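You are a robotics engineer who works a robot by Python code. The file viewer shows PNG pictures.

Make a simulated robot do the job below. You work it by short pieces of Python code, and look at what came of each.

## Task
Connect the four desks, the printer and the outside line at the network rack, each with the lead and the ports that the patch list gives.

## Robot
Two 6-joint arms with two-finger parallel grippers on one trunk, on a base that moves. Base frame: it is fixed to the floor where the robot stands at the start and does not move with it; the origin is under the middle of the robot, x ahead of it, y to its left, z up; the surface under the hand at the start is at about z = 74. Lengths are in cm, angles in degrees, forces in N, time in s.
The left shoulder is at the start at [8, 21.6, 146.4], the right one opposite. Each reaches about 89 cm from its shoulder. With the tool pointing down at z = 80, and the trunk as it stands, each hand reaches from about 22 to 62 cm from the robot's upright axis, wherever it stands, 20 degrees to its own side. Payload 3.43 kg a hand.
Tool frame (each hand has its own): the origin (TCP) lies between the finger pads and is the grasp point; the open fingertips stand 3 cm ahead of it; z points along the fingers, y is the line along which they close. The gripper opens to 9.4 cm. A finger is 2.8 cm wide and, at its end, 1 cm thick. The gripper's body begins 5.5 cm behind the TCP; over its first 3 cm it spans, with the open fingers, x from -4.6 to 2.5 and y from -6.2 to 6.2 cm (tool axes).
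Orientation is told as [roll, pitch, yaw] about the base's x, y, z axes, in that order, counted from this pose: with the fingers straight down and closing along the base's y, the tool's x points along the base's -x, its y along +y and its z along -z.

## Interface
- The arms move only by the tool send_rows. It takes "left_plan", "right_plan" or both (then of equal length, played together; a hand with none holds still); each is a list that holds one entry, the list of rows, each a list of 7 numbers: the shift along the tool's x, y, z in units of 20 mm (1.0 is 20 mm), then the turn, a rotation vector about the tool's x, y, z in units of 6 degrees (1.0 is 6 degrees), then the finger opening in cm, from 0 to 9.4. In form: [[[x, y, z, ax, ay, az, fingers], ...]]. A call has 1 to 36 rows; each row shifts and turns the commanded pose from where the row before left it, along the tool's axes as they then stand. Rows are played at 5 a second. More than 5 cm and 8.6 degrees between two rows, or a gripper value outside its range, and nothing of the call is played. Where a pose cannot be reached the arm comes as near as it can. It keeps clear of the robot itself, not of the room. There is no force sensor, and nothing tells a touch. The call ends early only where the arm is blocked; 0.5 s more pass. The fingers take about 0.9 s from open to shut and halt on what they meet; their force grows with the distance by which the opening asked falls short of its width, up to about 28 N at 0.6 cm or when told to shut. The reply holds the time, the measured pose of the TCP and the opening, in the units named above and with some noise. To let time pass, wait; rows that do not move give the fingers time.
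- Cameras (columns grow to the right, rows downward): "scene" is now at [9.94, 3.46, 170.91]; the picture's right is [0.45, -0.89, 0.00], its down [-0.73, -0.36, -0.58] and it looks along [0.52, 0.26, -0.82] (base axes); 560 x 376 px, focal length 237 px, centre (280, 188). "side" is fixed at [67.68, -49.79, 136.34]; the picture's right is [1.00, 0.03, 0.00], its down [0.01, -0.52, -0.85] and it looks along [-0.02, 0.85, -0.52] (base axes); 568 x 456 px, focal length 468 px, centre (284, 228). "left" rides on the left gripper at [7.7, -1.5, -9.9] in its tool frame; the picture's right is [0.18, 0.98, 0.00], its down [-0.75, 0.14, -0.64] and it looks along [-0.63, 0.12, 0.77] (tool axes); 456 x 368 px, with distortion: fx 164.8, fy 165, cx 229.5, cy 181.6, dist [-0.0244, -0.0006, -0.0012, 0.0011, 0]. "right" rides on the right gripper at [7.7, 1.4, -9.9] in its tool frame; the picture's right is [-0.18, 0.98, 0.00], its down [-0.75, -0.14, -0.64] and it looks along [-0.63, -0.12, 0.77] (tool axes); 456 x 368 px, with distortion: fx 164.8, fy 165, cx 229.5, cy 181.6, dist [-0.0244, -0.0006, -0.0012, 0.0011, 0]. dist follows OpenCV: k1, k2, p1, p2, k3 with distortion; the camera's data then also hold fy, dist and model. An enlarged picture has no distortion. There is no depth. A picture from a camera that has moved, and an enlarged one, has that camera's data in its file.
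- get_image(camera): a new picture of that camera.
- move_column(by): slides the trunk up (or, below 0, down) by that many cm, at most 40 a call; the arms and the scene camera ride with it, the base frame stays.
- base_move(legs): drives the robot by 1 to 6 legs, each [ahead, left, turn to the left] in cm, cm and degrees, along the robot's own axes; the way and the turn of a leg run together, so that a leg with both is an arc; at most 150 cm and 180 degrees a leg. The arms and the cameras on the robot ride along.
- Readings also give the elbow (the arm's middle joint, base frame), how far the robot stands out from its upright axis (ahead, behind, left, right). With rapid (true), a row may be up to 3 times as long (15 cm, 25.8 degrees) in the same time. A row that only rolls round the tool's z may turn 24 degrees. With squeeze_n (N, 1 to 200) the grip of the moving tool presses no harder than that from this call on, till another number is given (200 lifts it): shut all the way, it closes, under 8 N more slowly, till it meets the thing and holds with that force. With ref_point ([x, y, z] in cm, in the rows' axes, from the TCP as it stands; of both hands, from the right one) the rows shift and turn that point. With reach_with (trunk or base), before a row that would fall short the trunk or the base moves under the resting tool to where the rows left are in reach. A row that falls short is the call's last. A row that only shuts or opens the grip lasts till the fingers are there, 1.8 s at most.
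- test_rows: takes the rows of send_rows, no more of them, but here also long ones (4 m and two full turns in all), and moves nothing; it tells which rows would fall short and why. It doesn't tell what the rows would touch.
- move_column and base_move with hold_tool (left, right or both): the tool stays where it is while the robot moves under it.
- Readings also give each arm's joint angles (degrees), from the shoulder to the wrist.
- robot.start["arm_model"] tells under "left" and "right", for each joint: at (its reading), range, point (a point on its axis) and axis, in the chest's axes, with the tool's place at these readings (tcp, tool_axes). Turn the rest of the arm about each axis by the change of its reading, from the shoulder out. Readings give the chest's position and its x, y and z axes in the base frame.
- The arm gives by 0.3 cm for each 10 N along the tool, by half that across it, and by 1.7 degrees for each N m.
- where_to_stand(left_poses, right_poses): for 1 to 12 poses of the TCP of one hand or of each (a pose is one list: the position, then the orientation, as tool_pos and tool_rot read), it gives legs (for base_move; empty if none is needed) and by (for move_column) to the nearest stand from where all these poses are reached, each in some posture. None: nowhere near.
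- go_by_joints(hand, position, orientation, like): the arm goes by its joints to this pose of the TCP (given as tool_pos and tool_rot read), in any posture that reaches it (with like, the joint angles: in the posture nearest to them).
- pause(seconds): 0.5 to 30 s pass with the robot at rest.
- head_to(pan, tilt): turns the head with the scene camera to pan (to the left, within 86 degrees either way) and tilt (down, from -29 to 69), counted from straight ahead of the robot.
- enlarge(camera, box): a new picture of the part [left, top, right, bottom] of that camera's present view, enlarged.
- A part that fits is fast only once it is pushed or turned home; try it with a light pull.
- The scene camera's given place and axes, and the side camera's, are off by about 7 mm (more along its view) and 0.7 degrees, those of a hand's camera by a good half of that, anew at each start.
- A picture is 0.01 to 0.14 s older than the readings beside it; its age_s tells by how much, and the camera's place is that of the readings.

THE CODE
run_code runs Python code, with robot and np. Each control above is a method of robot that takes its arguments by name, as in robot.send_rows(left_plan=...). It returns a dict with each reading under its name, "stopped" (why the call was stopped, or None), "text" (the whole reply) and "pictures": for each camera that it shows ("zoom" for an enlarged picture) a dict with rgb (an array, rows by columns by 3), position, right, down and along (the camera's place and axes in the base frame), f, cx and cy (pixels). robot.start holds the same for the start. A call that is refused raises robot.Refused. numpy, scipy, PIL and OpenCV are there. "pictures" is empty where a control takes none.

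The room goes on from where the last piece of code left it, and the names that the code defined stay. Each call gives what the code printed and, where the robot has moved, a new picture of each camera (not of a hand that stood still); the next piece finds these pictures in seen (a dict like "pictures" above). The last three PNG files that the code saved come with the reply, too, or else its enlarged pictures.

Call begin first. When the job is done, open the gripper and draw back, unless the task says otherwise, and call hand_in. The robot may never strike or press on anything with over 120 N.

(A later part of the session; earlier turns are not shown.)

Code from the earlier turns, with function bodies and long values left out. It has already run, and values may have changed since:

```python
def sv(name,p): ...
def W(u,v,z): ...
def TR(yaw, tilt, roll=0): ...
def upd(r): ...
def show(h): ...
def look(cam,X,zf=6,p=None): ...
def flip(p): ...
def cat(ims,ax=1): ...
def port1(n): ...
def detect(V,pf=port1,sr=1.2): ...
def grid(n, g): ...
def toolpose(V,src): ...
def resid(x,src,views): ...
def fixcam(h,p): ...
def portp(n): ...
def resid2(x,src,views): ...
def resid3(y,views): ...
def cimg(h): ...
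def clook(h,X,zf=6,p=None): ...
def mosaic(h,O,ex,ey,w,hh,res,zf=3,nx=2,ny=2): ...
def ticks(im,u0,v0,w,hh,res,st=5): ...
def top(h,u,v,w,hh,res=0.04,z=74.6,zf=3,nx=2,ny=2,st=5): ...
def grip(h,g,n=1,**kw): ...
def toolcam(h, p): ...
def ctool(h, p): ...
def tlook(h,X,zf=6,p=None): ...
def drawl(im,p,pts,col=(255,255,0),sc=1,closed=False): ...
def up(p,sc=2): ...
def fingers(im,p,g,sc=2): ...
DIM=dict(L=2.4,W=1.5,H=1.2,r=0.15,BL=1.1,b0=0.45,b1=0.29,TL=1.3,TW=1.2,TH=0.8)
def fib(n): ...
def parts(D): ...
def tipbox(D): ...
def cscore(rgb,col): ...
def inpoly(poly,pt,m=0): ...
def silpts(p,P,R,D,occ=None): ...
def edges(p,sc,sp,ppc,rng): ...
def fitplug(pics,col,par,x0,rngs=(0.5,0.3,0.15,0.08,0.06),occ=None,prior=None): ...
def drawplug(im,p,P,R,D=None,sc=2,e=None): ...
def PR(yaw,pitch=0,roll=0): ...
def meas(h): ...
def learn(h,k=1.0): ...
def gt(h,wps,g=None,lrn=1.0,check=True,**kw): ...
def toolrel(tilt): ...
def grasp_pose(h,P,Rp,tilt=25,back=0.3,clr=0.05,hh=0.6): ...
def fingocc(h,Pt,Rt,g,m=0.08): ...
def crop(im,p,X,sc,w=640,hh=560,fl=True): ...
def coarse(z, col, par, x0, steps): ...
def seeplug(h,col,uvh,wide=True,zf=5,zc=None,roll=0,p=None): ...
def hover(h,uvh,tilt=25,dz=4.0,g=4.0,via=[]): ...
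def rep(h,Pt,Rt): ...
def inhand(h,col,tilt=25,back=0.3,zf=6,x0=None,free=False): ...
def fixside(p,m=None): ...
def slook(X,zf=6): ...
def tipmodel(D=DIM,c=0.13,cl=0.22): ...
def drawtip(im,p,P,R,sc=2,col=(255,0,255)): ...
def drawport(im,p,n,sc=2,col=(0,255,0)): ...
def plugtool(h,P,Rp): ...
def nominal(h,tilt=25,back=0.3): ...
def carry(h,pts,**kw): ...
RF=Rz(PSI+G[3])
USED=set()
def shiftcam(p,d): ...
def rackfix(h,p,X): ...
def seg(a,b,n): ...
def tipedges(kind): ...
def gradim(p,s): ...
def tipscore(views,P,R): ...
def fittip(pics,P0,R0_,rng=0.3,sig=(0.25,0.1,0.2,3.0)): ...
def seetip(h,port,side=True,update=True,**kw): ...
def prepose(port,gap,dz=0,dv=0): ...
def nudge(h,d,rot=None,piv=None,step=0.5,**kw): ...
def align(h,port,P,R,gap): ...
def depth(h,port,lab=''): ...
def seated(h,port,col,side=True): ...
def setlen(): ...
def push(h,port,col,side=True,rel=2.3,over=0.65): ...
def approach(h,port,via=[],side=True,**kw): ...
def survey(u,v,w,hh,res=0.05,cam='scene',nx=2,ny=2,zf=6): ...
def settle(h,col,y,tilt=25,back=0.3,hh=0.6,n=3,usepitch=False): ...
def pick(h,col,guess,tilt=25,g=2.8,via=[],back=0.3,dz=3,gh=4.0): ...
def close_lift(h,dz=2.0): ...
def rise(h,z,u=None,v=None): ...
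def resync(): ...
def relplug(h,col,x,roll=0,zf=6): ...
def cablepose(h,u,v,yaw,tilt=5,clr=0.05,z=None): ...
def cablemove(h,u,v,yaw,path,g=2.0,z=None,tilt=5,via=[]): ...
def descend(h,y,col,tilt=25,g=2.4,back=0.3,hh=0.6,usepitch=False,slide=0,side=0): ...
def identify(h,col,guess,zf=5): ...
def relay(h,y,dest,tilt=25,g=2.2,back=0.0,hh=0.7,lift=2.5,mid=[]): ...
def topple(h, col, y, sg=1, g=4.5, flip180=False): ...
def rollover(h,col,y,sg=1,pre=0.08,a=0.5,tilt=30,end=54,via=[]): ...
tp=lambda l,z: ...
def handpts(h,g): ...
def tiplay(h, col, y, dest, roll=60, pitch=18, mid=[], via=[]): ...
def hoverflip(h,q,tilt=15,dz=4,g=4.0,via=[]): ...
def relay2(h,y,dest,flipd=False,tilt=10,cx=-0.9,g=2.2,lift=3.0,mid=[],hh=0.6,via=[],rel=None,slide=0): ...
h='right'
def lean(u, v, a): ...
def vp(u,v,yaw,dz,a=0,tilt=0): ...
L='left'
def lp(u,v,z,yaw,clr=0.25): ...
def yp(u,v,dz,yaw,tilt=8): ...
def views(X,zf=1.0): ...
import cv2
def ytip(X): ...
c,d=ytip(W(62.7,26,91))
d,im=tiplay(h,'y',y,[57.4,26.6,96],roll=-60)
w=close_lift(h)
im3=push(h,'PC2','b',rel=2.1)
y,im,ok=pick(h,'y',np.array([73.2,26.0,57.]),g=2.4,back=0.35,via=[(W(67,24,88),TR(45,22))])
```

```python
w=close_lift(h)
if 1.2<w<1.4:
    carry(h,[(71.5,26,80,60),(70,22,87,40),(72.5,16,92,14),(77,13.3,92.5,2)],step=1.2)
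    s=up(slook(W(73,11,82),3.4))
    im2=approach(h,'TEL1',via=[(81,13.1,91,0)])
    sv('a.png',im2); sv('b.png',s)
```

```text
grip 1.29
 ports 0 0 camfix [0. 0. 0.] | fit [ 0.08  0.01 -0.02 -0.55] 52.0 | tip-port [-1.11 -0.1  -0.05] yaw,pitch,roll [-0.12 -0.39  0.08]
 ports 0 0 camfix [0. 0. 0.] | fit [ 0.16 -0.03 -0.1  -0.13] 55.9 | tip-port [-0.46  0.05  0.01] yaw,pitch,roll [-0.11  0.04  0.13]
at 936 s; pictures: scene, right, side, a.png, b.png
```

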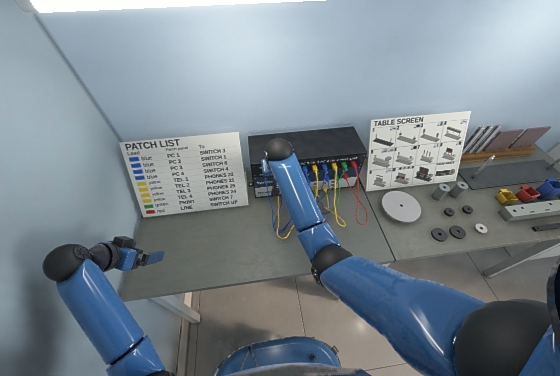

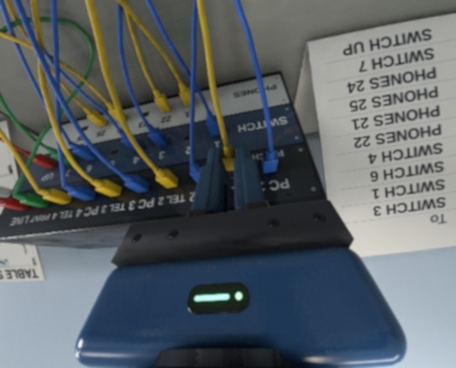

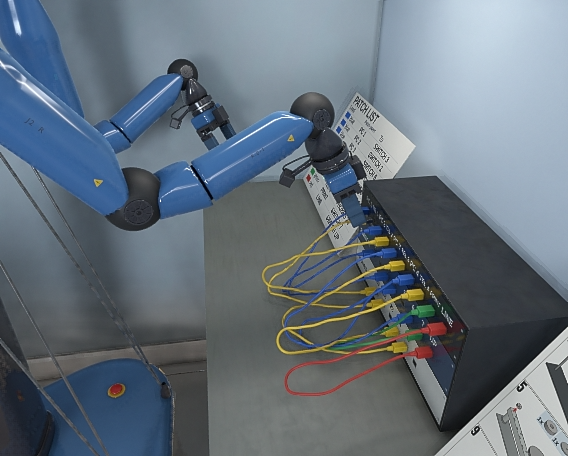

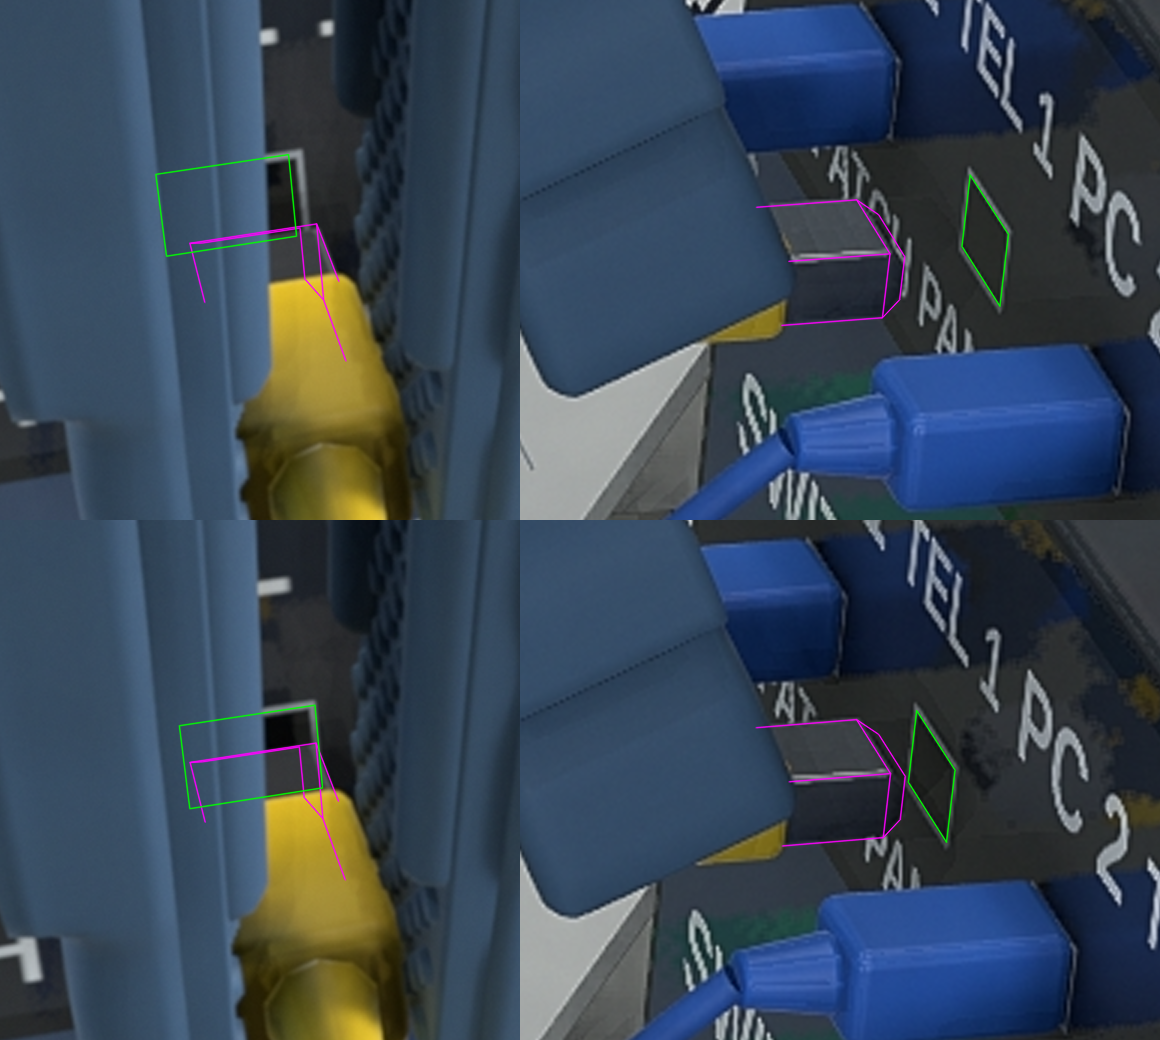

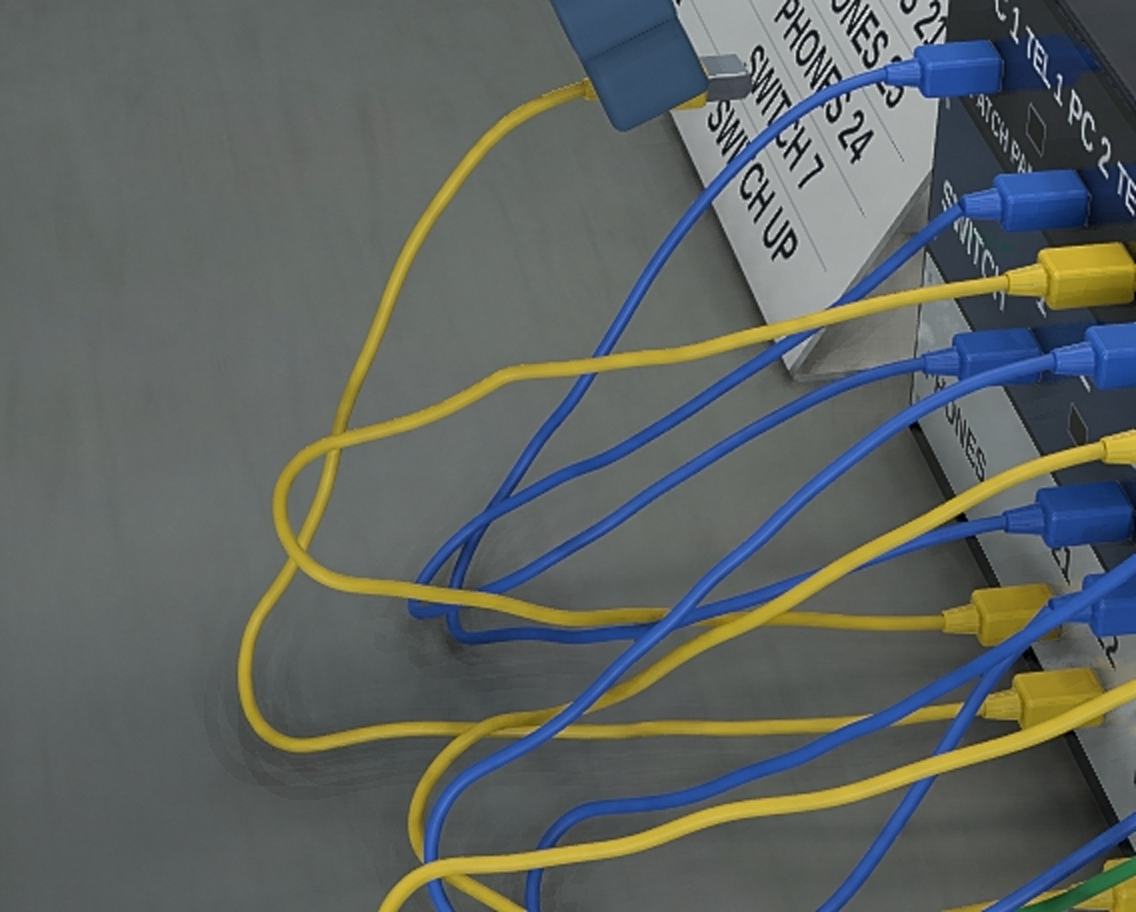

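```python
im3=push(h,'TEL1','y',rel=2.05)
sv('a.png',im3); print(sorted(USED),len(USED))
```

```text
start shoulder-port [-1.81  0.05  0.01] [-0.11  0.04  0.13] n 0 grip 1.29
  cmd -0.85 shoulder-port [-0.81  0.01 -0.08] [-0.32  0.39 -0.11] n 1 grip 1.29
  cmd 0.65 shoulder-port [ 0.03 -0.02 -0.17] [-0.18 -0.21 -0.17] n 0 grip 1.29
  pull -0.30 shoulder-port [ 0.1  -0.03 -0.16] [-0.16  0.44 -0.09] n 0 grip 1.29
 seated TEL1 [ 0.05  0.11 -0.05 -0.16] 0.004 [(79, 84), (102, 102)]
['LINE', 'P21', 'P22', 'P24', 'P25', 'PC1', 'PC2', 'PC3', 'PC4', 'PRINT', 'S1', 'S3', 'S4', 'S6', 'S7', 'TEL1', 'TEL2', 'TEL3', 'TEL4', 'UP'] 20
at 944 s; pictures: scene, right, side, a.png
```

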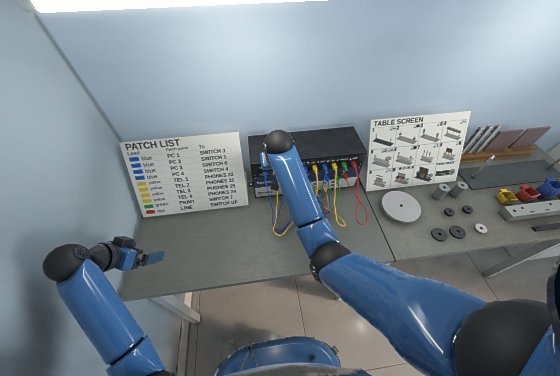

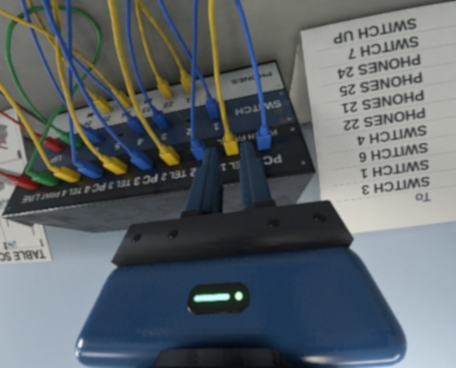

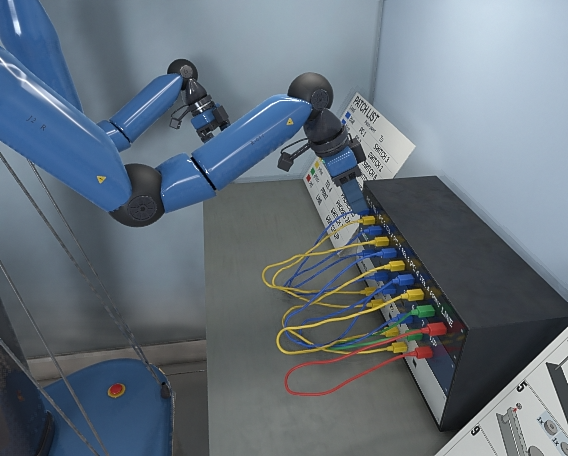

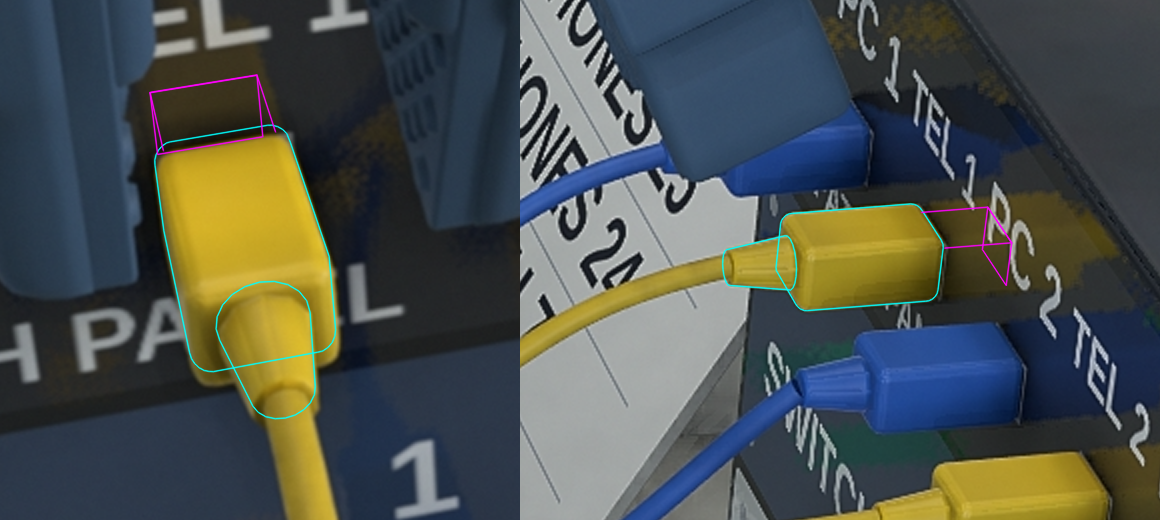

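```python
gt(h,[(W(78,13,101),TR(0,25)),(W(66,24,102),TR(0,30))],g=9.0)
upd(robot.pause(seconds=3.0))
PAIRS=[('b','PC1','S3'),('b','PC2','S1'),('b','PC3','S6'),('b','PC4','S4'),('y','TEL1','P22'),('y','TEL2','P21'),('y','TEL3','P25'),('y','TEL4','P24'),('g','PRINT','S7'),('r','LINE','UP')]
tiles=[]
for col,a,b in PAIRS:
    for port in (a,b):
        X=portp(port); zs=slook(X-RF[:,0]*1.5)
        par=lambda x,j:(X+RF@[x[0],0,x[1]],RF,DIM)
        try:
            x,inf=fitplug([zs],col,par,np.zeros(2),rngs=(0.3,0.15,0.08,0.06))
            print(port,np.round(x,2),inf['med'],inf['n'])
        except Exception as e: print(port,'fit failed',e)
        t=crop(drawplug(up(zs),zs,*par(np.zeros(2),0)),zs,X-RF[:,0]*1.5,2,340,230,False).copy()
        cv2.putText(t,port,(5,22),0,0.8,(255,255,255),2); tiles.append(t)
sv('a.png',cat([cat(tiles[i:i+4]) for i in range(0,20,4)],0))
```

```text
PC1 [ 0.02 -0.  ] 0.006 [(101, 101)]
S3 [0.01 0.02] 0.002 [(102, 102)]
PC2 [0.01 0.04] 0.004 [(101, 101)]
S1 [0.02 0.01] 0.007 [(90, 102)]
PC3 [0.01 0.03] 0.004 [(101, 101)]
S6 [ 0.03 -0.  ] 0.005 [(90, 102)]
PC4 [ 0.03 -0.02] 0.007 [(103, 103)]
S4 [0.02 0.01] 0.006 [(94, 103)]
TEL1 [0.01 0.03] 0.004 [(102, 102)]
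P22 [ 0.03 -0.01] 0.004 [(82, 102)]
TEL2 [ 0.03 -0.  ] 0.002 [(101, 101)]
P21 [0.03 0.02] 0.006 [(79, 102)]
TEL3 [0.01 0.01] 0.005 [(102, 102)]
P25 [ 0.04 -0.03] 0.004 [(103, 103)]
TEL4 [ 0.03 -0.03] 0.006 [(102, 102)]
P24 [0.02 0.03] 0.005 [(88, 103)]
PRINT [ 0.04 -0.  ] 0.001 [(102, 102)]
S7 [ 0.04 -0.01] 0.006 [(97, 103)]
LINE [0.02 0.02] 0.003 [(103, 103)]
UP [0.03 0.01] 0.006 [(102, 102)]
at 950 s; pictures: scene, right, side, a.png
```

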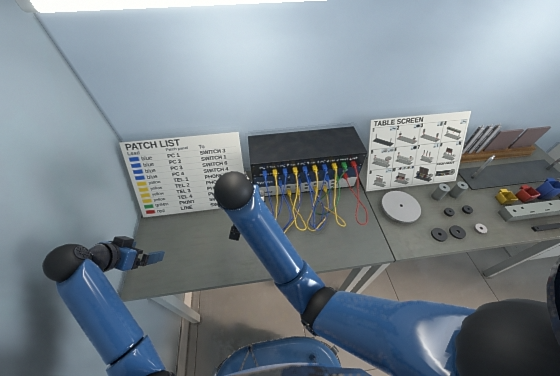

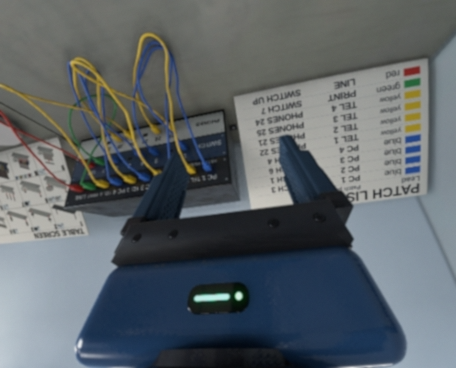

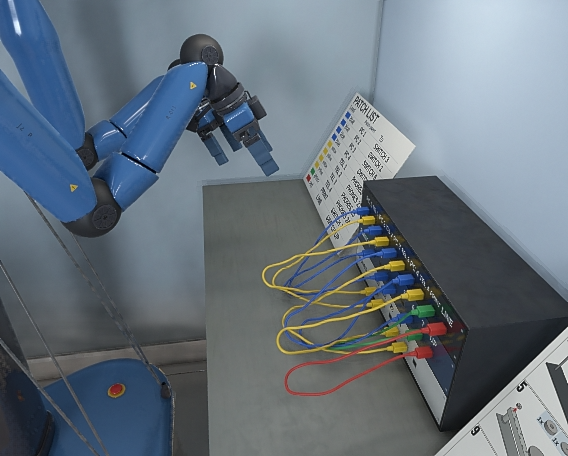

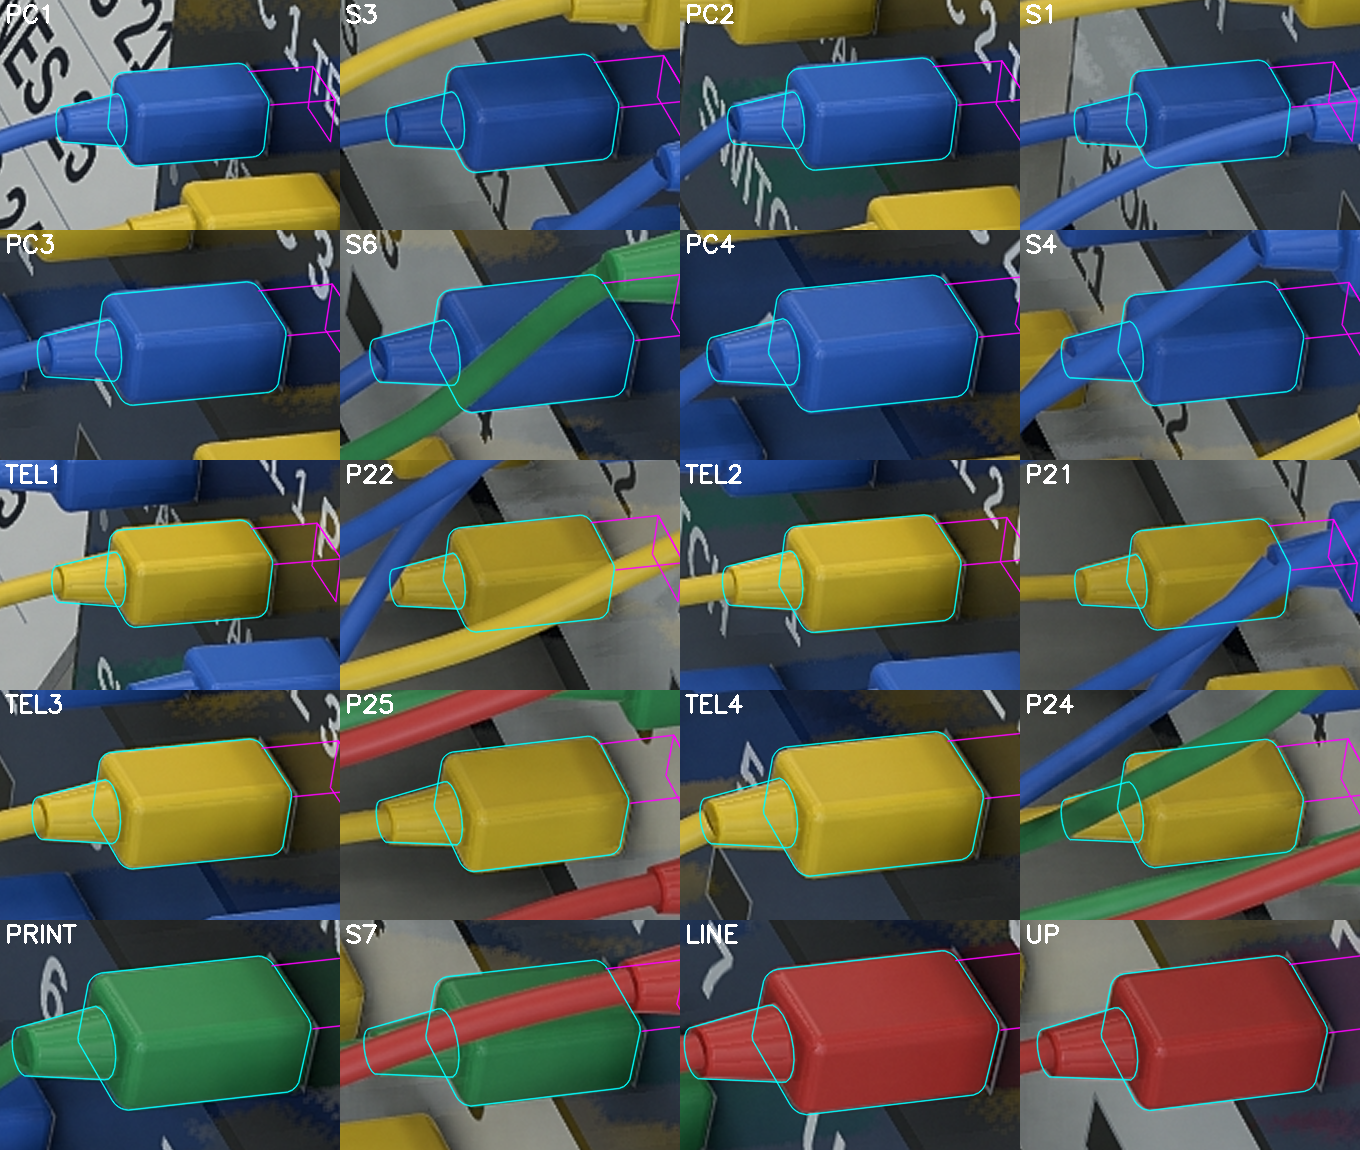

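```python
gt(h,[(W(62,8,104),TR(0,38)),(W(58,0,100),TR(0,42))],g=9.0)
a=flip(clook(h,W(82,6,82),2.6)); b=flip(clook(h,W(82,-10,82),2.6))
sv('b.png',cv2.resize(cat([a,b]),None,fx=1.7,fy=1.7,interpolation=cv2.INTER_CUBIC))
gt(h,[(W(54,-16,104),TR(0,45))],g=9.0); show(h); show(L)
c=look('scene',W(90,45,86),4.0)['rgb']; d=look('scene',W(81,0,83),4.0)['rgb']
sv('a.png',cv2.resize(cat([c,d]),None,fx=1.5,fy=1.5,interpolation=cv2.INTER_CUBIC))
sv('c.png',up(slook(W(76,-1,81),2.5)))
```

```text
Traceback (most recent call last):
  File "code171", line 1, in <module>
    gt(h,[(W(62,8,104),TR(0,38)),(W(58,0,100),TR(0,42))],g=9.0)
    ~~^^^^^^^^^^^^^^^^^^^^^^^^^^^^^^^^^^^^^^^^^^^^^^^^^^^^^^^^^
  File "code23", line 16, in gt
    (go if check else mv)(h,w,g,quiet=True,**kw)
    ~~~~~~~~~~~~~~~~~~~~~^^^^^^^^^^^^^^^^^^^^^^^
  File "code9", line 5, in go
    if 'every row is in reach' not in t['text']: raise NoGo(t['text'])
                                                 ^^^^^^^^^^^^^^^^^^^^^
NoGo: right hand would fall short: row 5 (row 5: joint 3 at its end (1 is at the shoulder); short by 0.9 cm and 0.0 degrees; the last pose is in reach with the trunk moved by 5.0 cm; with reach_with the robot looks for a place from which the rows are in reach)
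at 950 s; pictures: scene, side
```

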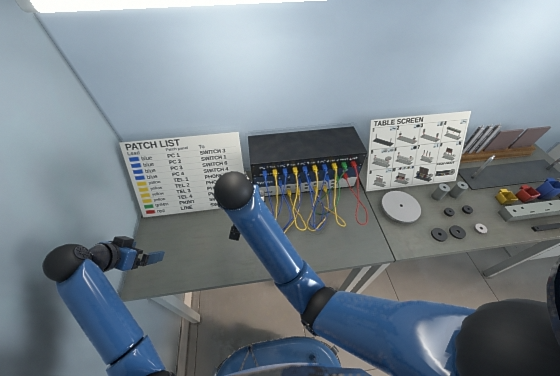

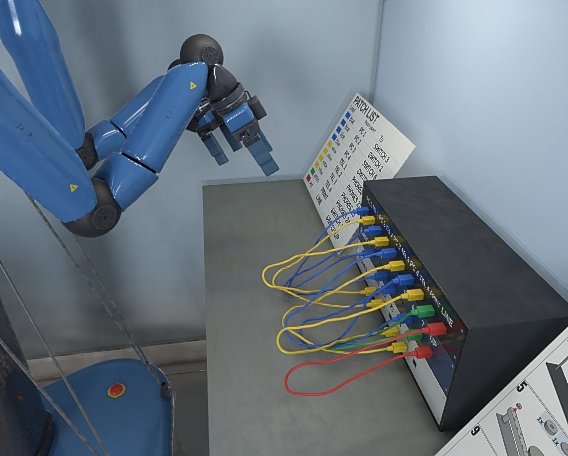

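```python
r=robot.move_column(by=8); upd(r); resync()
gt(h,[(W(63,10,106),TR(0,32)),(W(60,0,101),TR(0,32))],g=9.0)
a=flip(clook(h,W(81,7,82),3.0)); b=flip(clook(h,W(81,-9,82),3.0))
sv('b.png',cv2.resize(cat([a,b]),None,fx=1.7,fy=1.7,interpolation=cv2.INTER_CUBIC))
gt(h,[(W(58,-22,106),TR(0,32))],g=9.0); show(h); show(L)
c=look('scene',W(90,45,86),4.0)['rgb']; d=look('scene',W(81,0,83),4.0)['rgb']
sv('a.png',cv2.resize(cat([c,d]),None,fx=1.5,fy=1.5,interpolation=cv2.INTER_CUBIC))
sv('c.png',up(slook(W(76,-1,81),2.5)))
```

```text
right uvz [ 57.89 -21.89 106.42] rpy [ -0.5 -32.1  -0. ] g 8.95 q [41.8, 2.7, 0.0, 131.3, 21.2, -107.3, -30.0]
left uvz [59.96 55.25 98.98] rpy [ -0.3 -30.  -25. ] g 8.97 q [32.9, -0.7, 0.0, 120.6, 26.0, -101.9, -49.0]
at 956 s; pictures: scene, right, left, side, b.png, a.png, c.png
```

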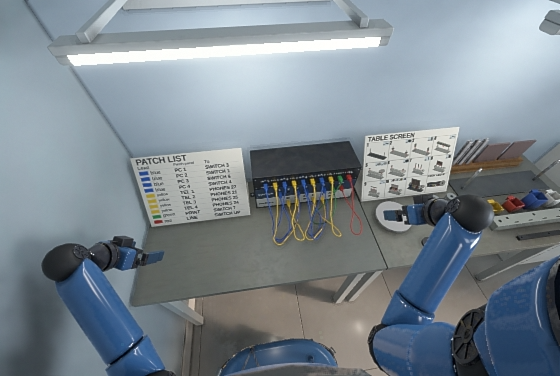

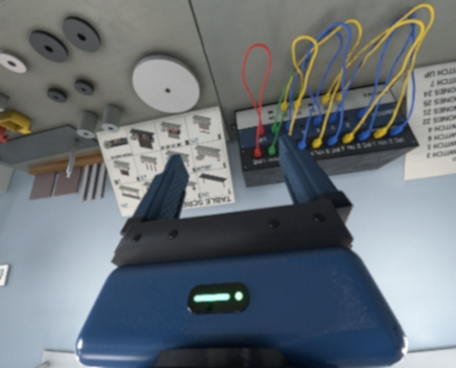

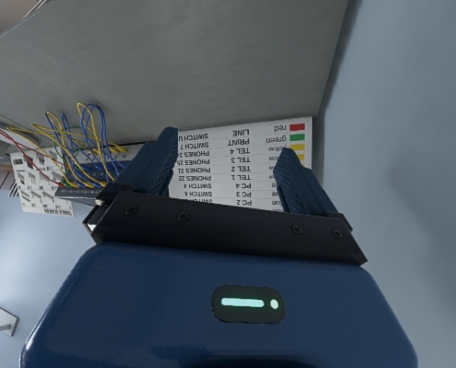

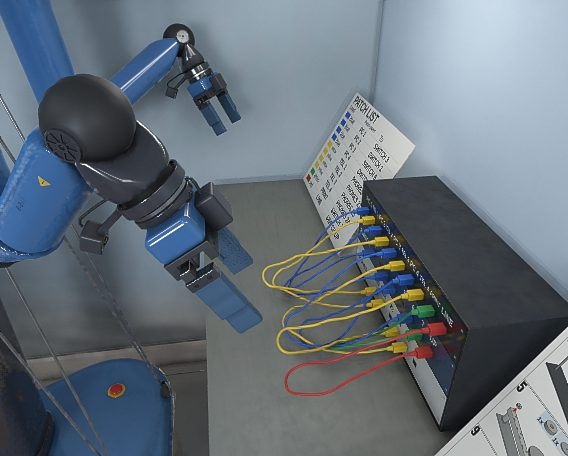

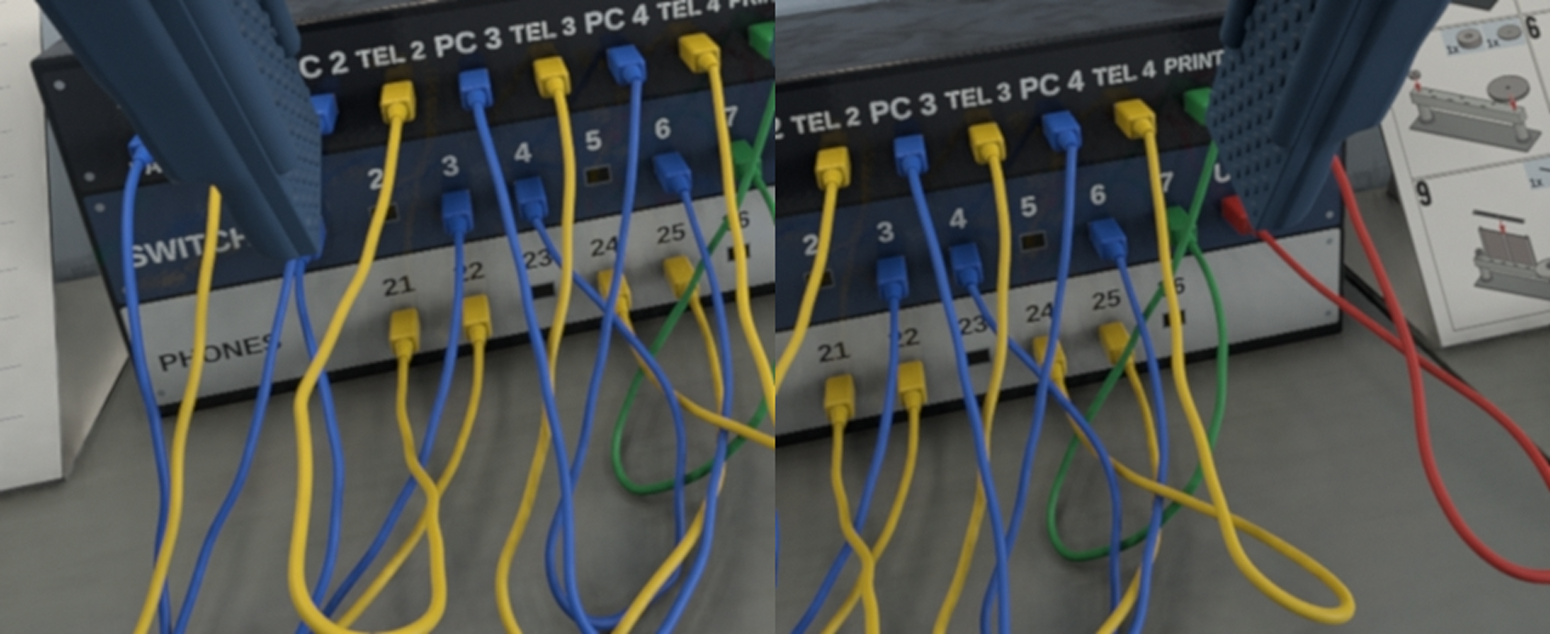

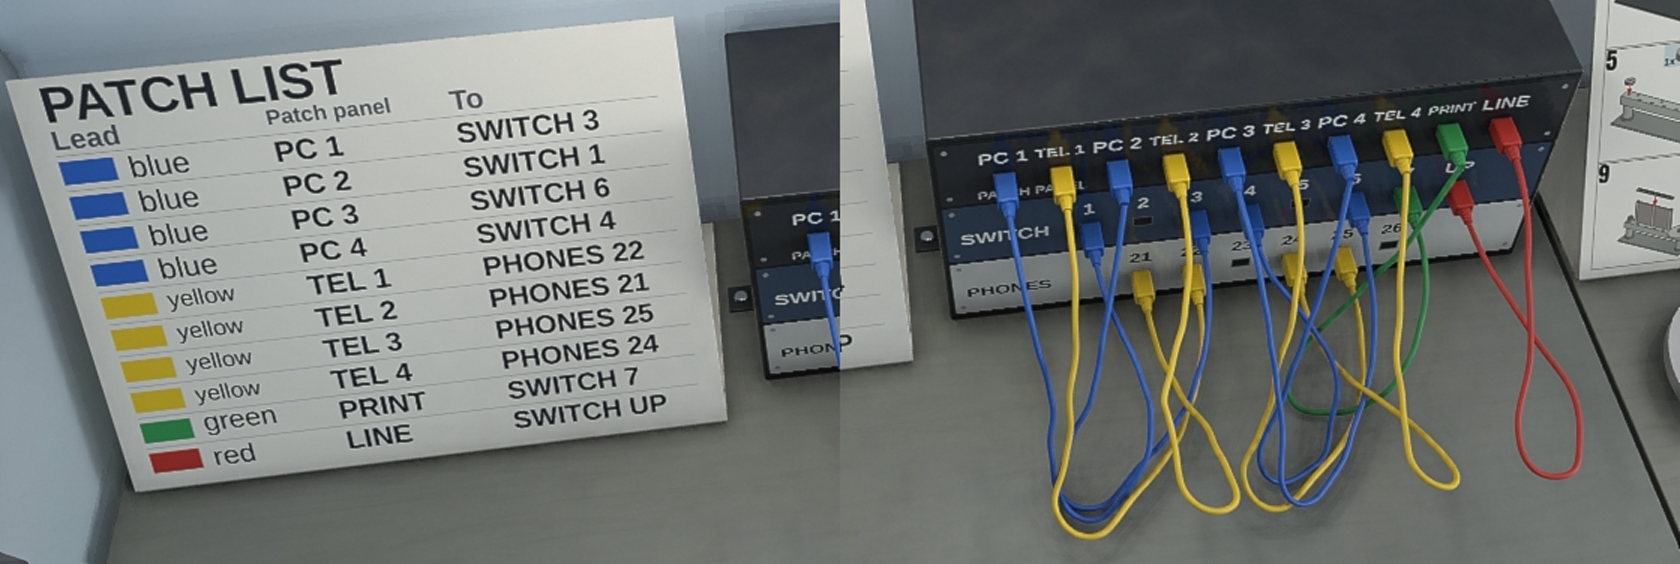

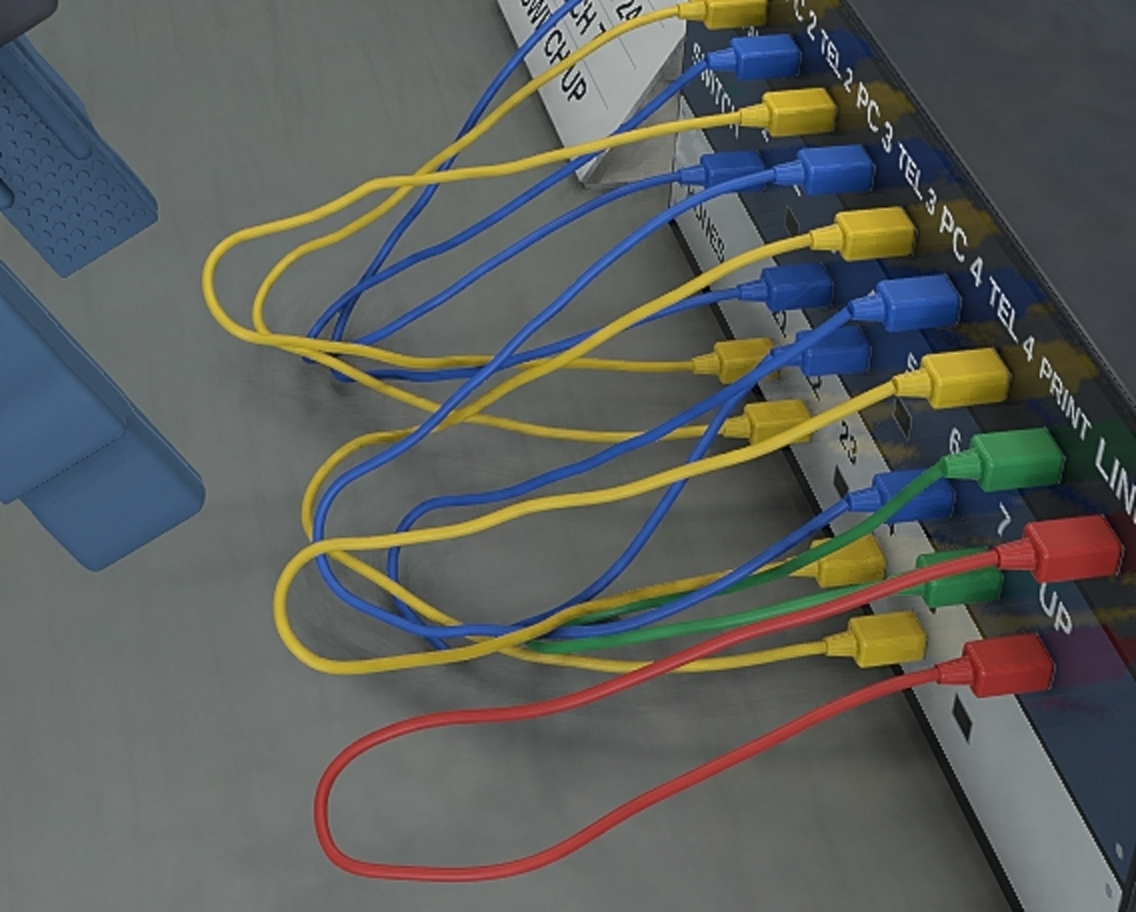

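Request:
hand_in()

```text
Handed in.
```

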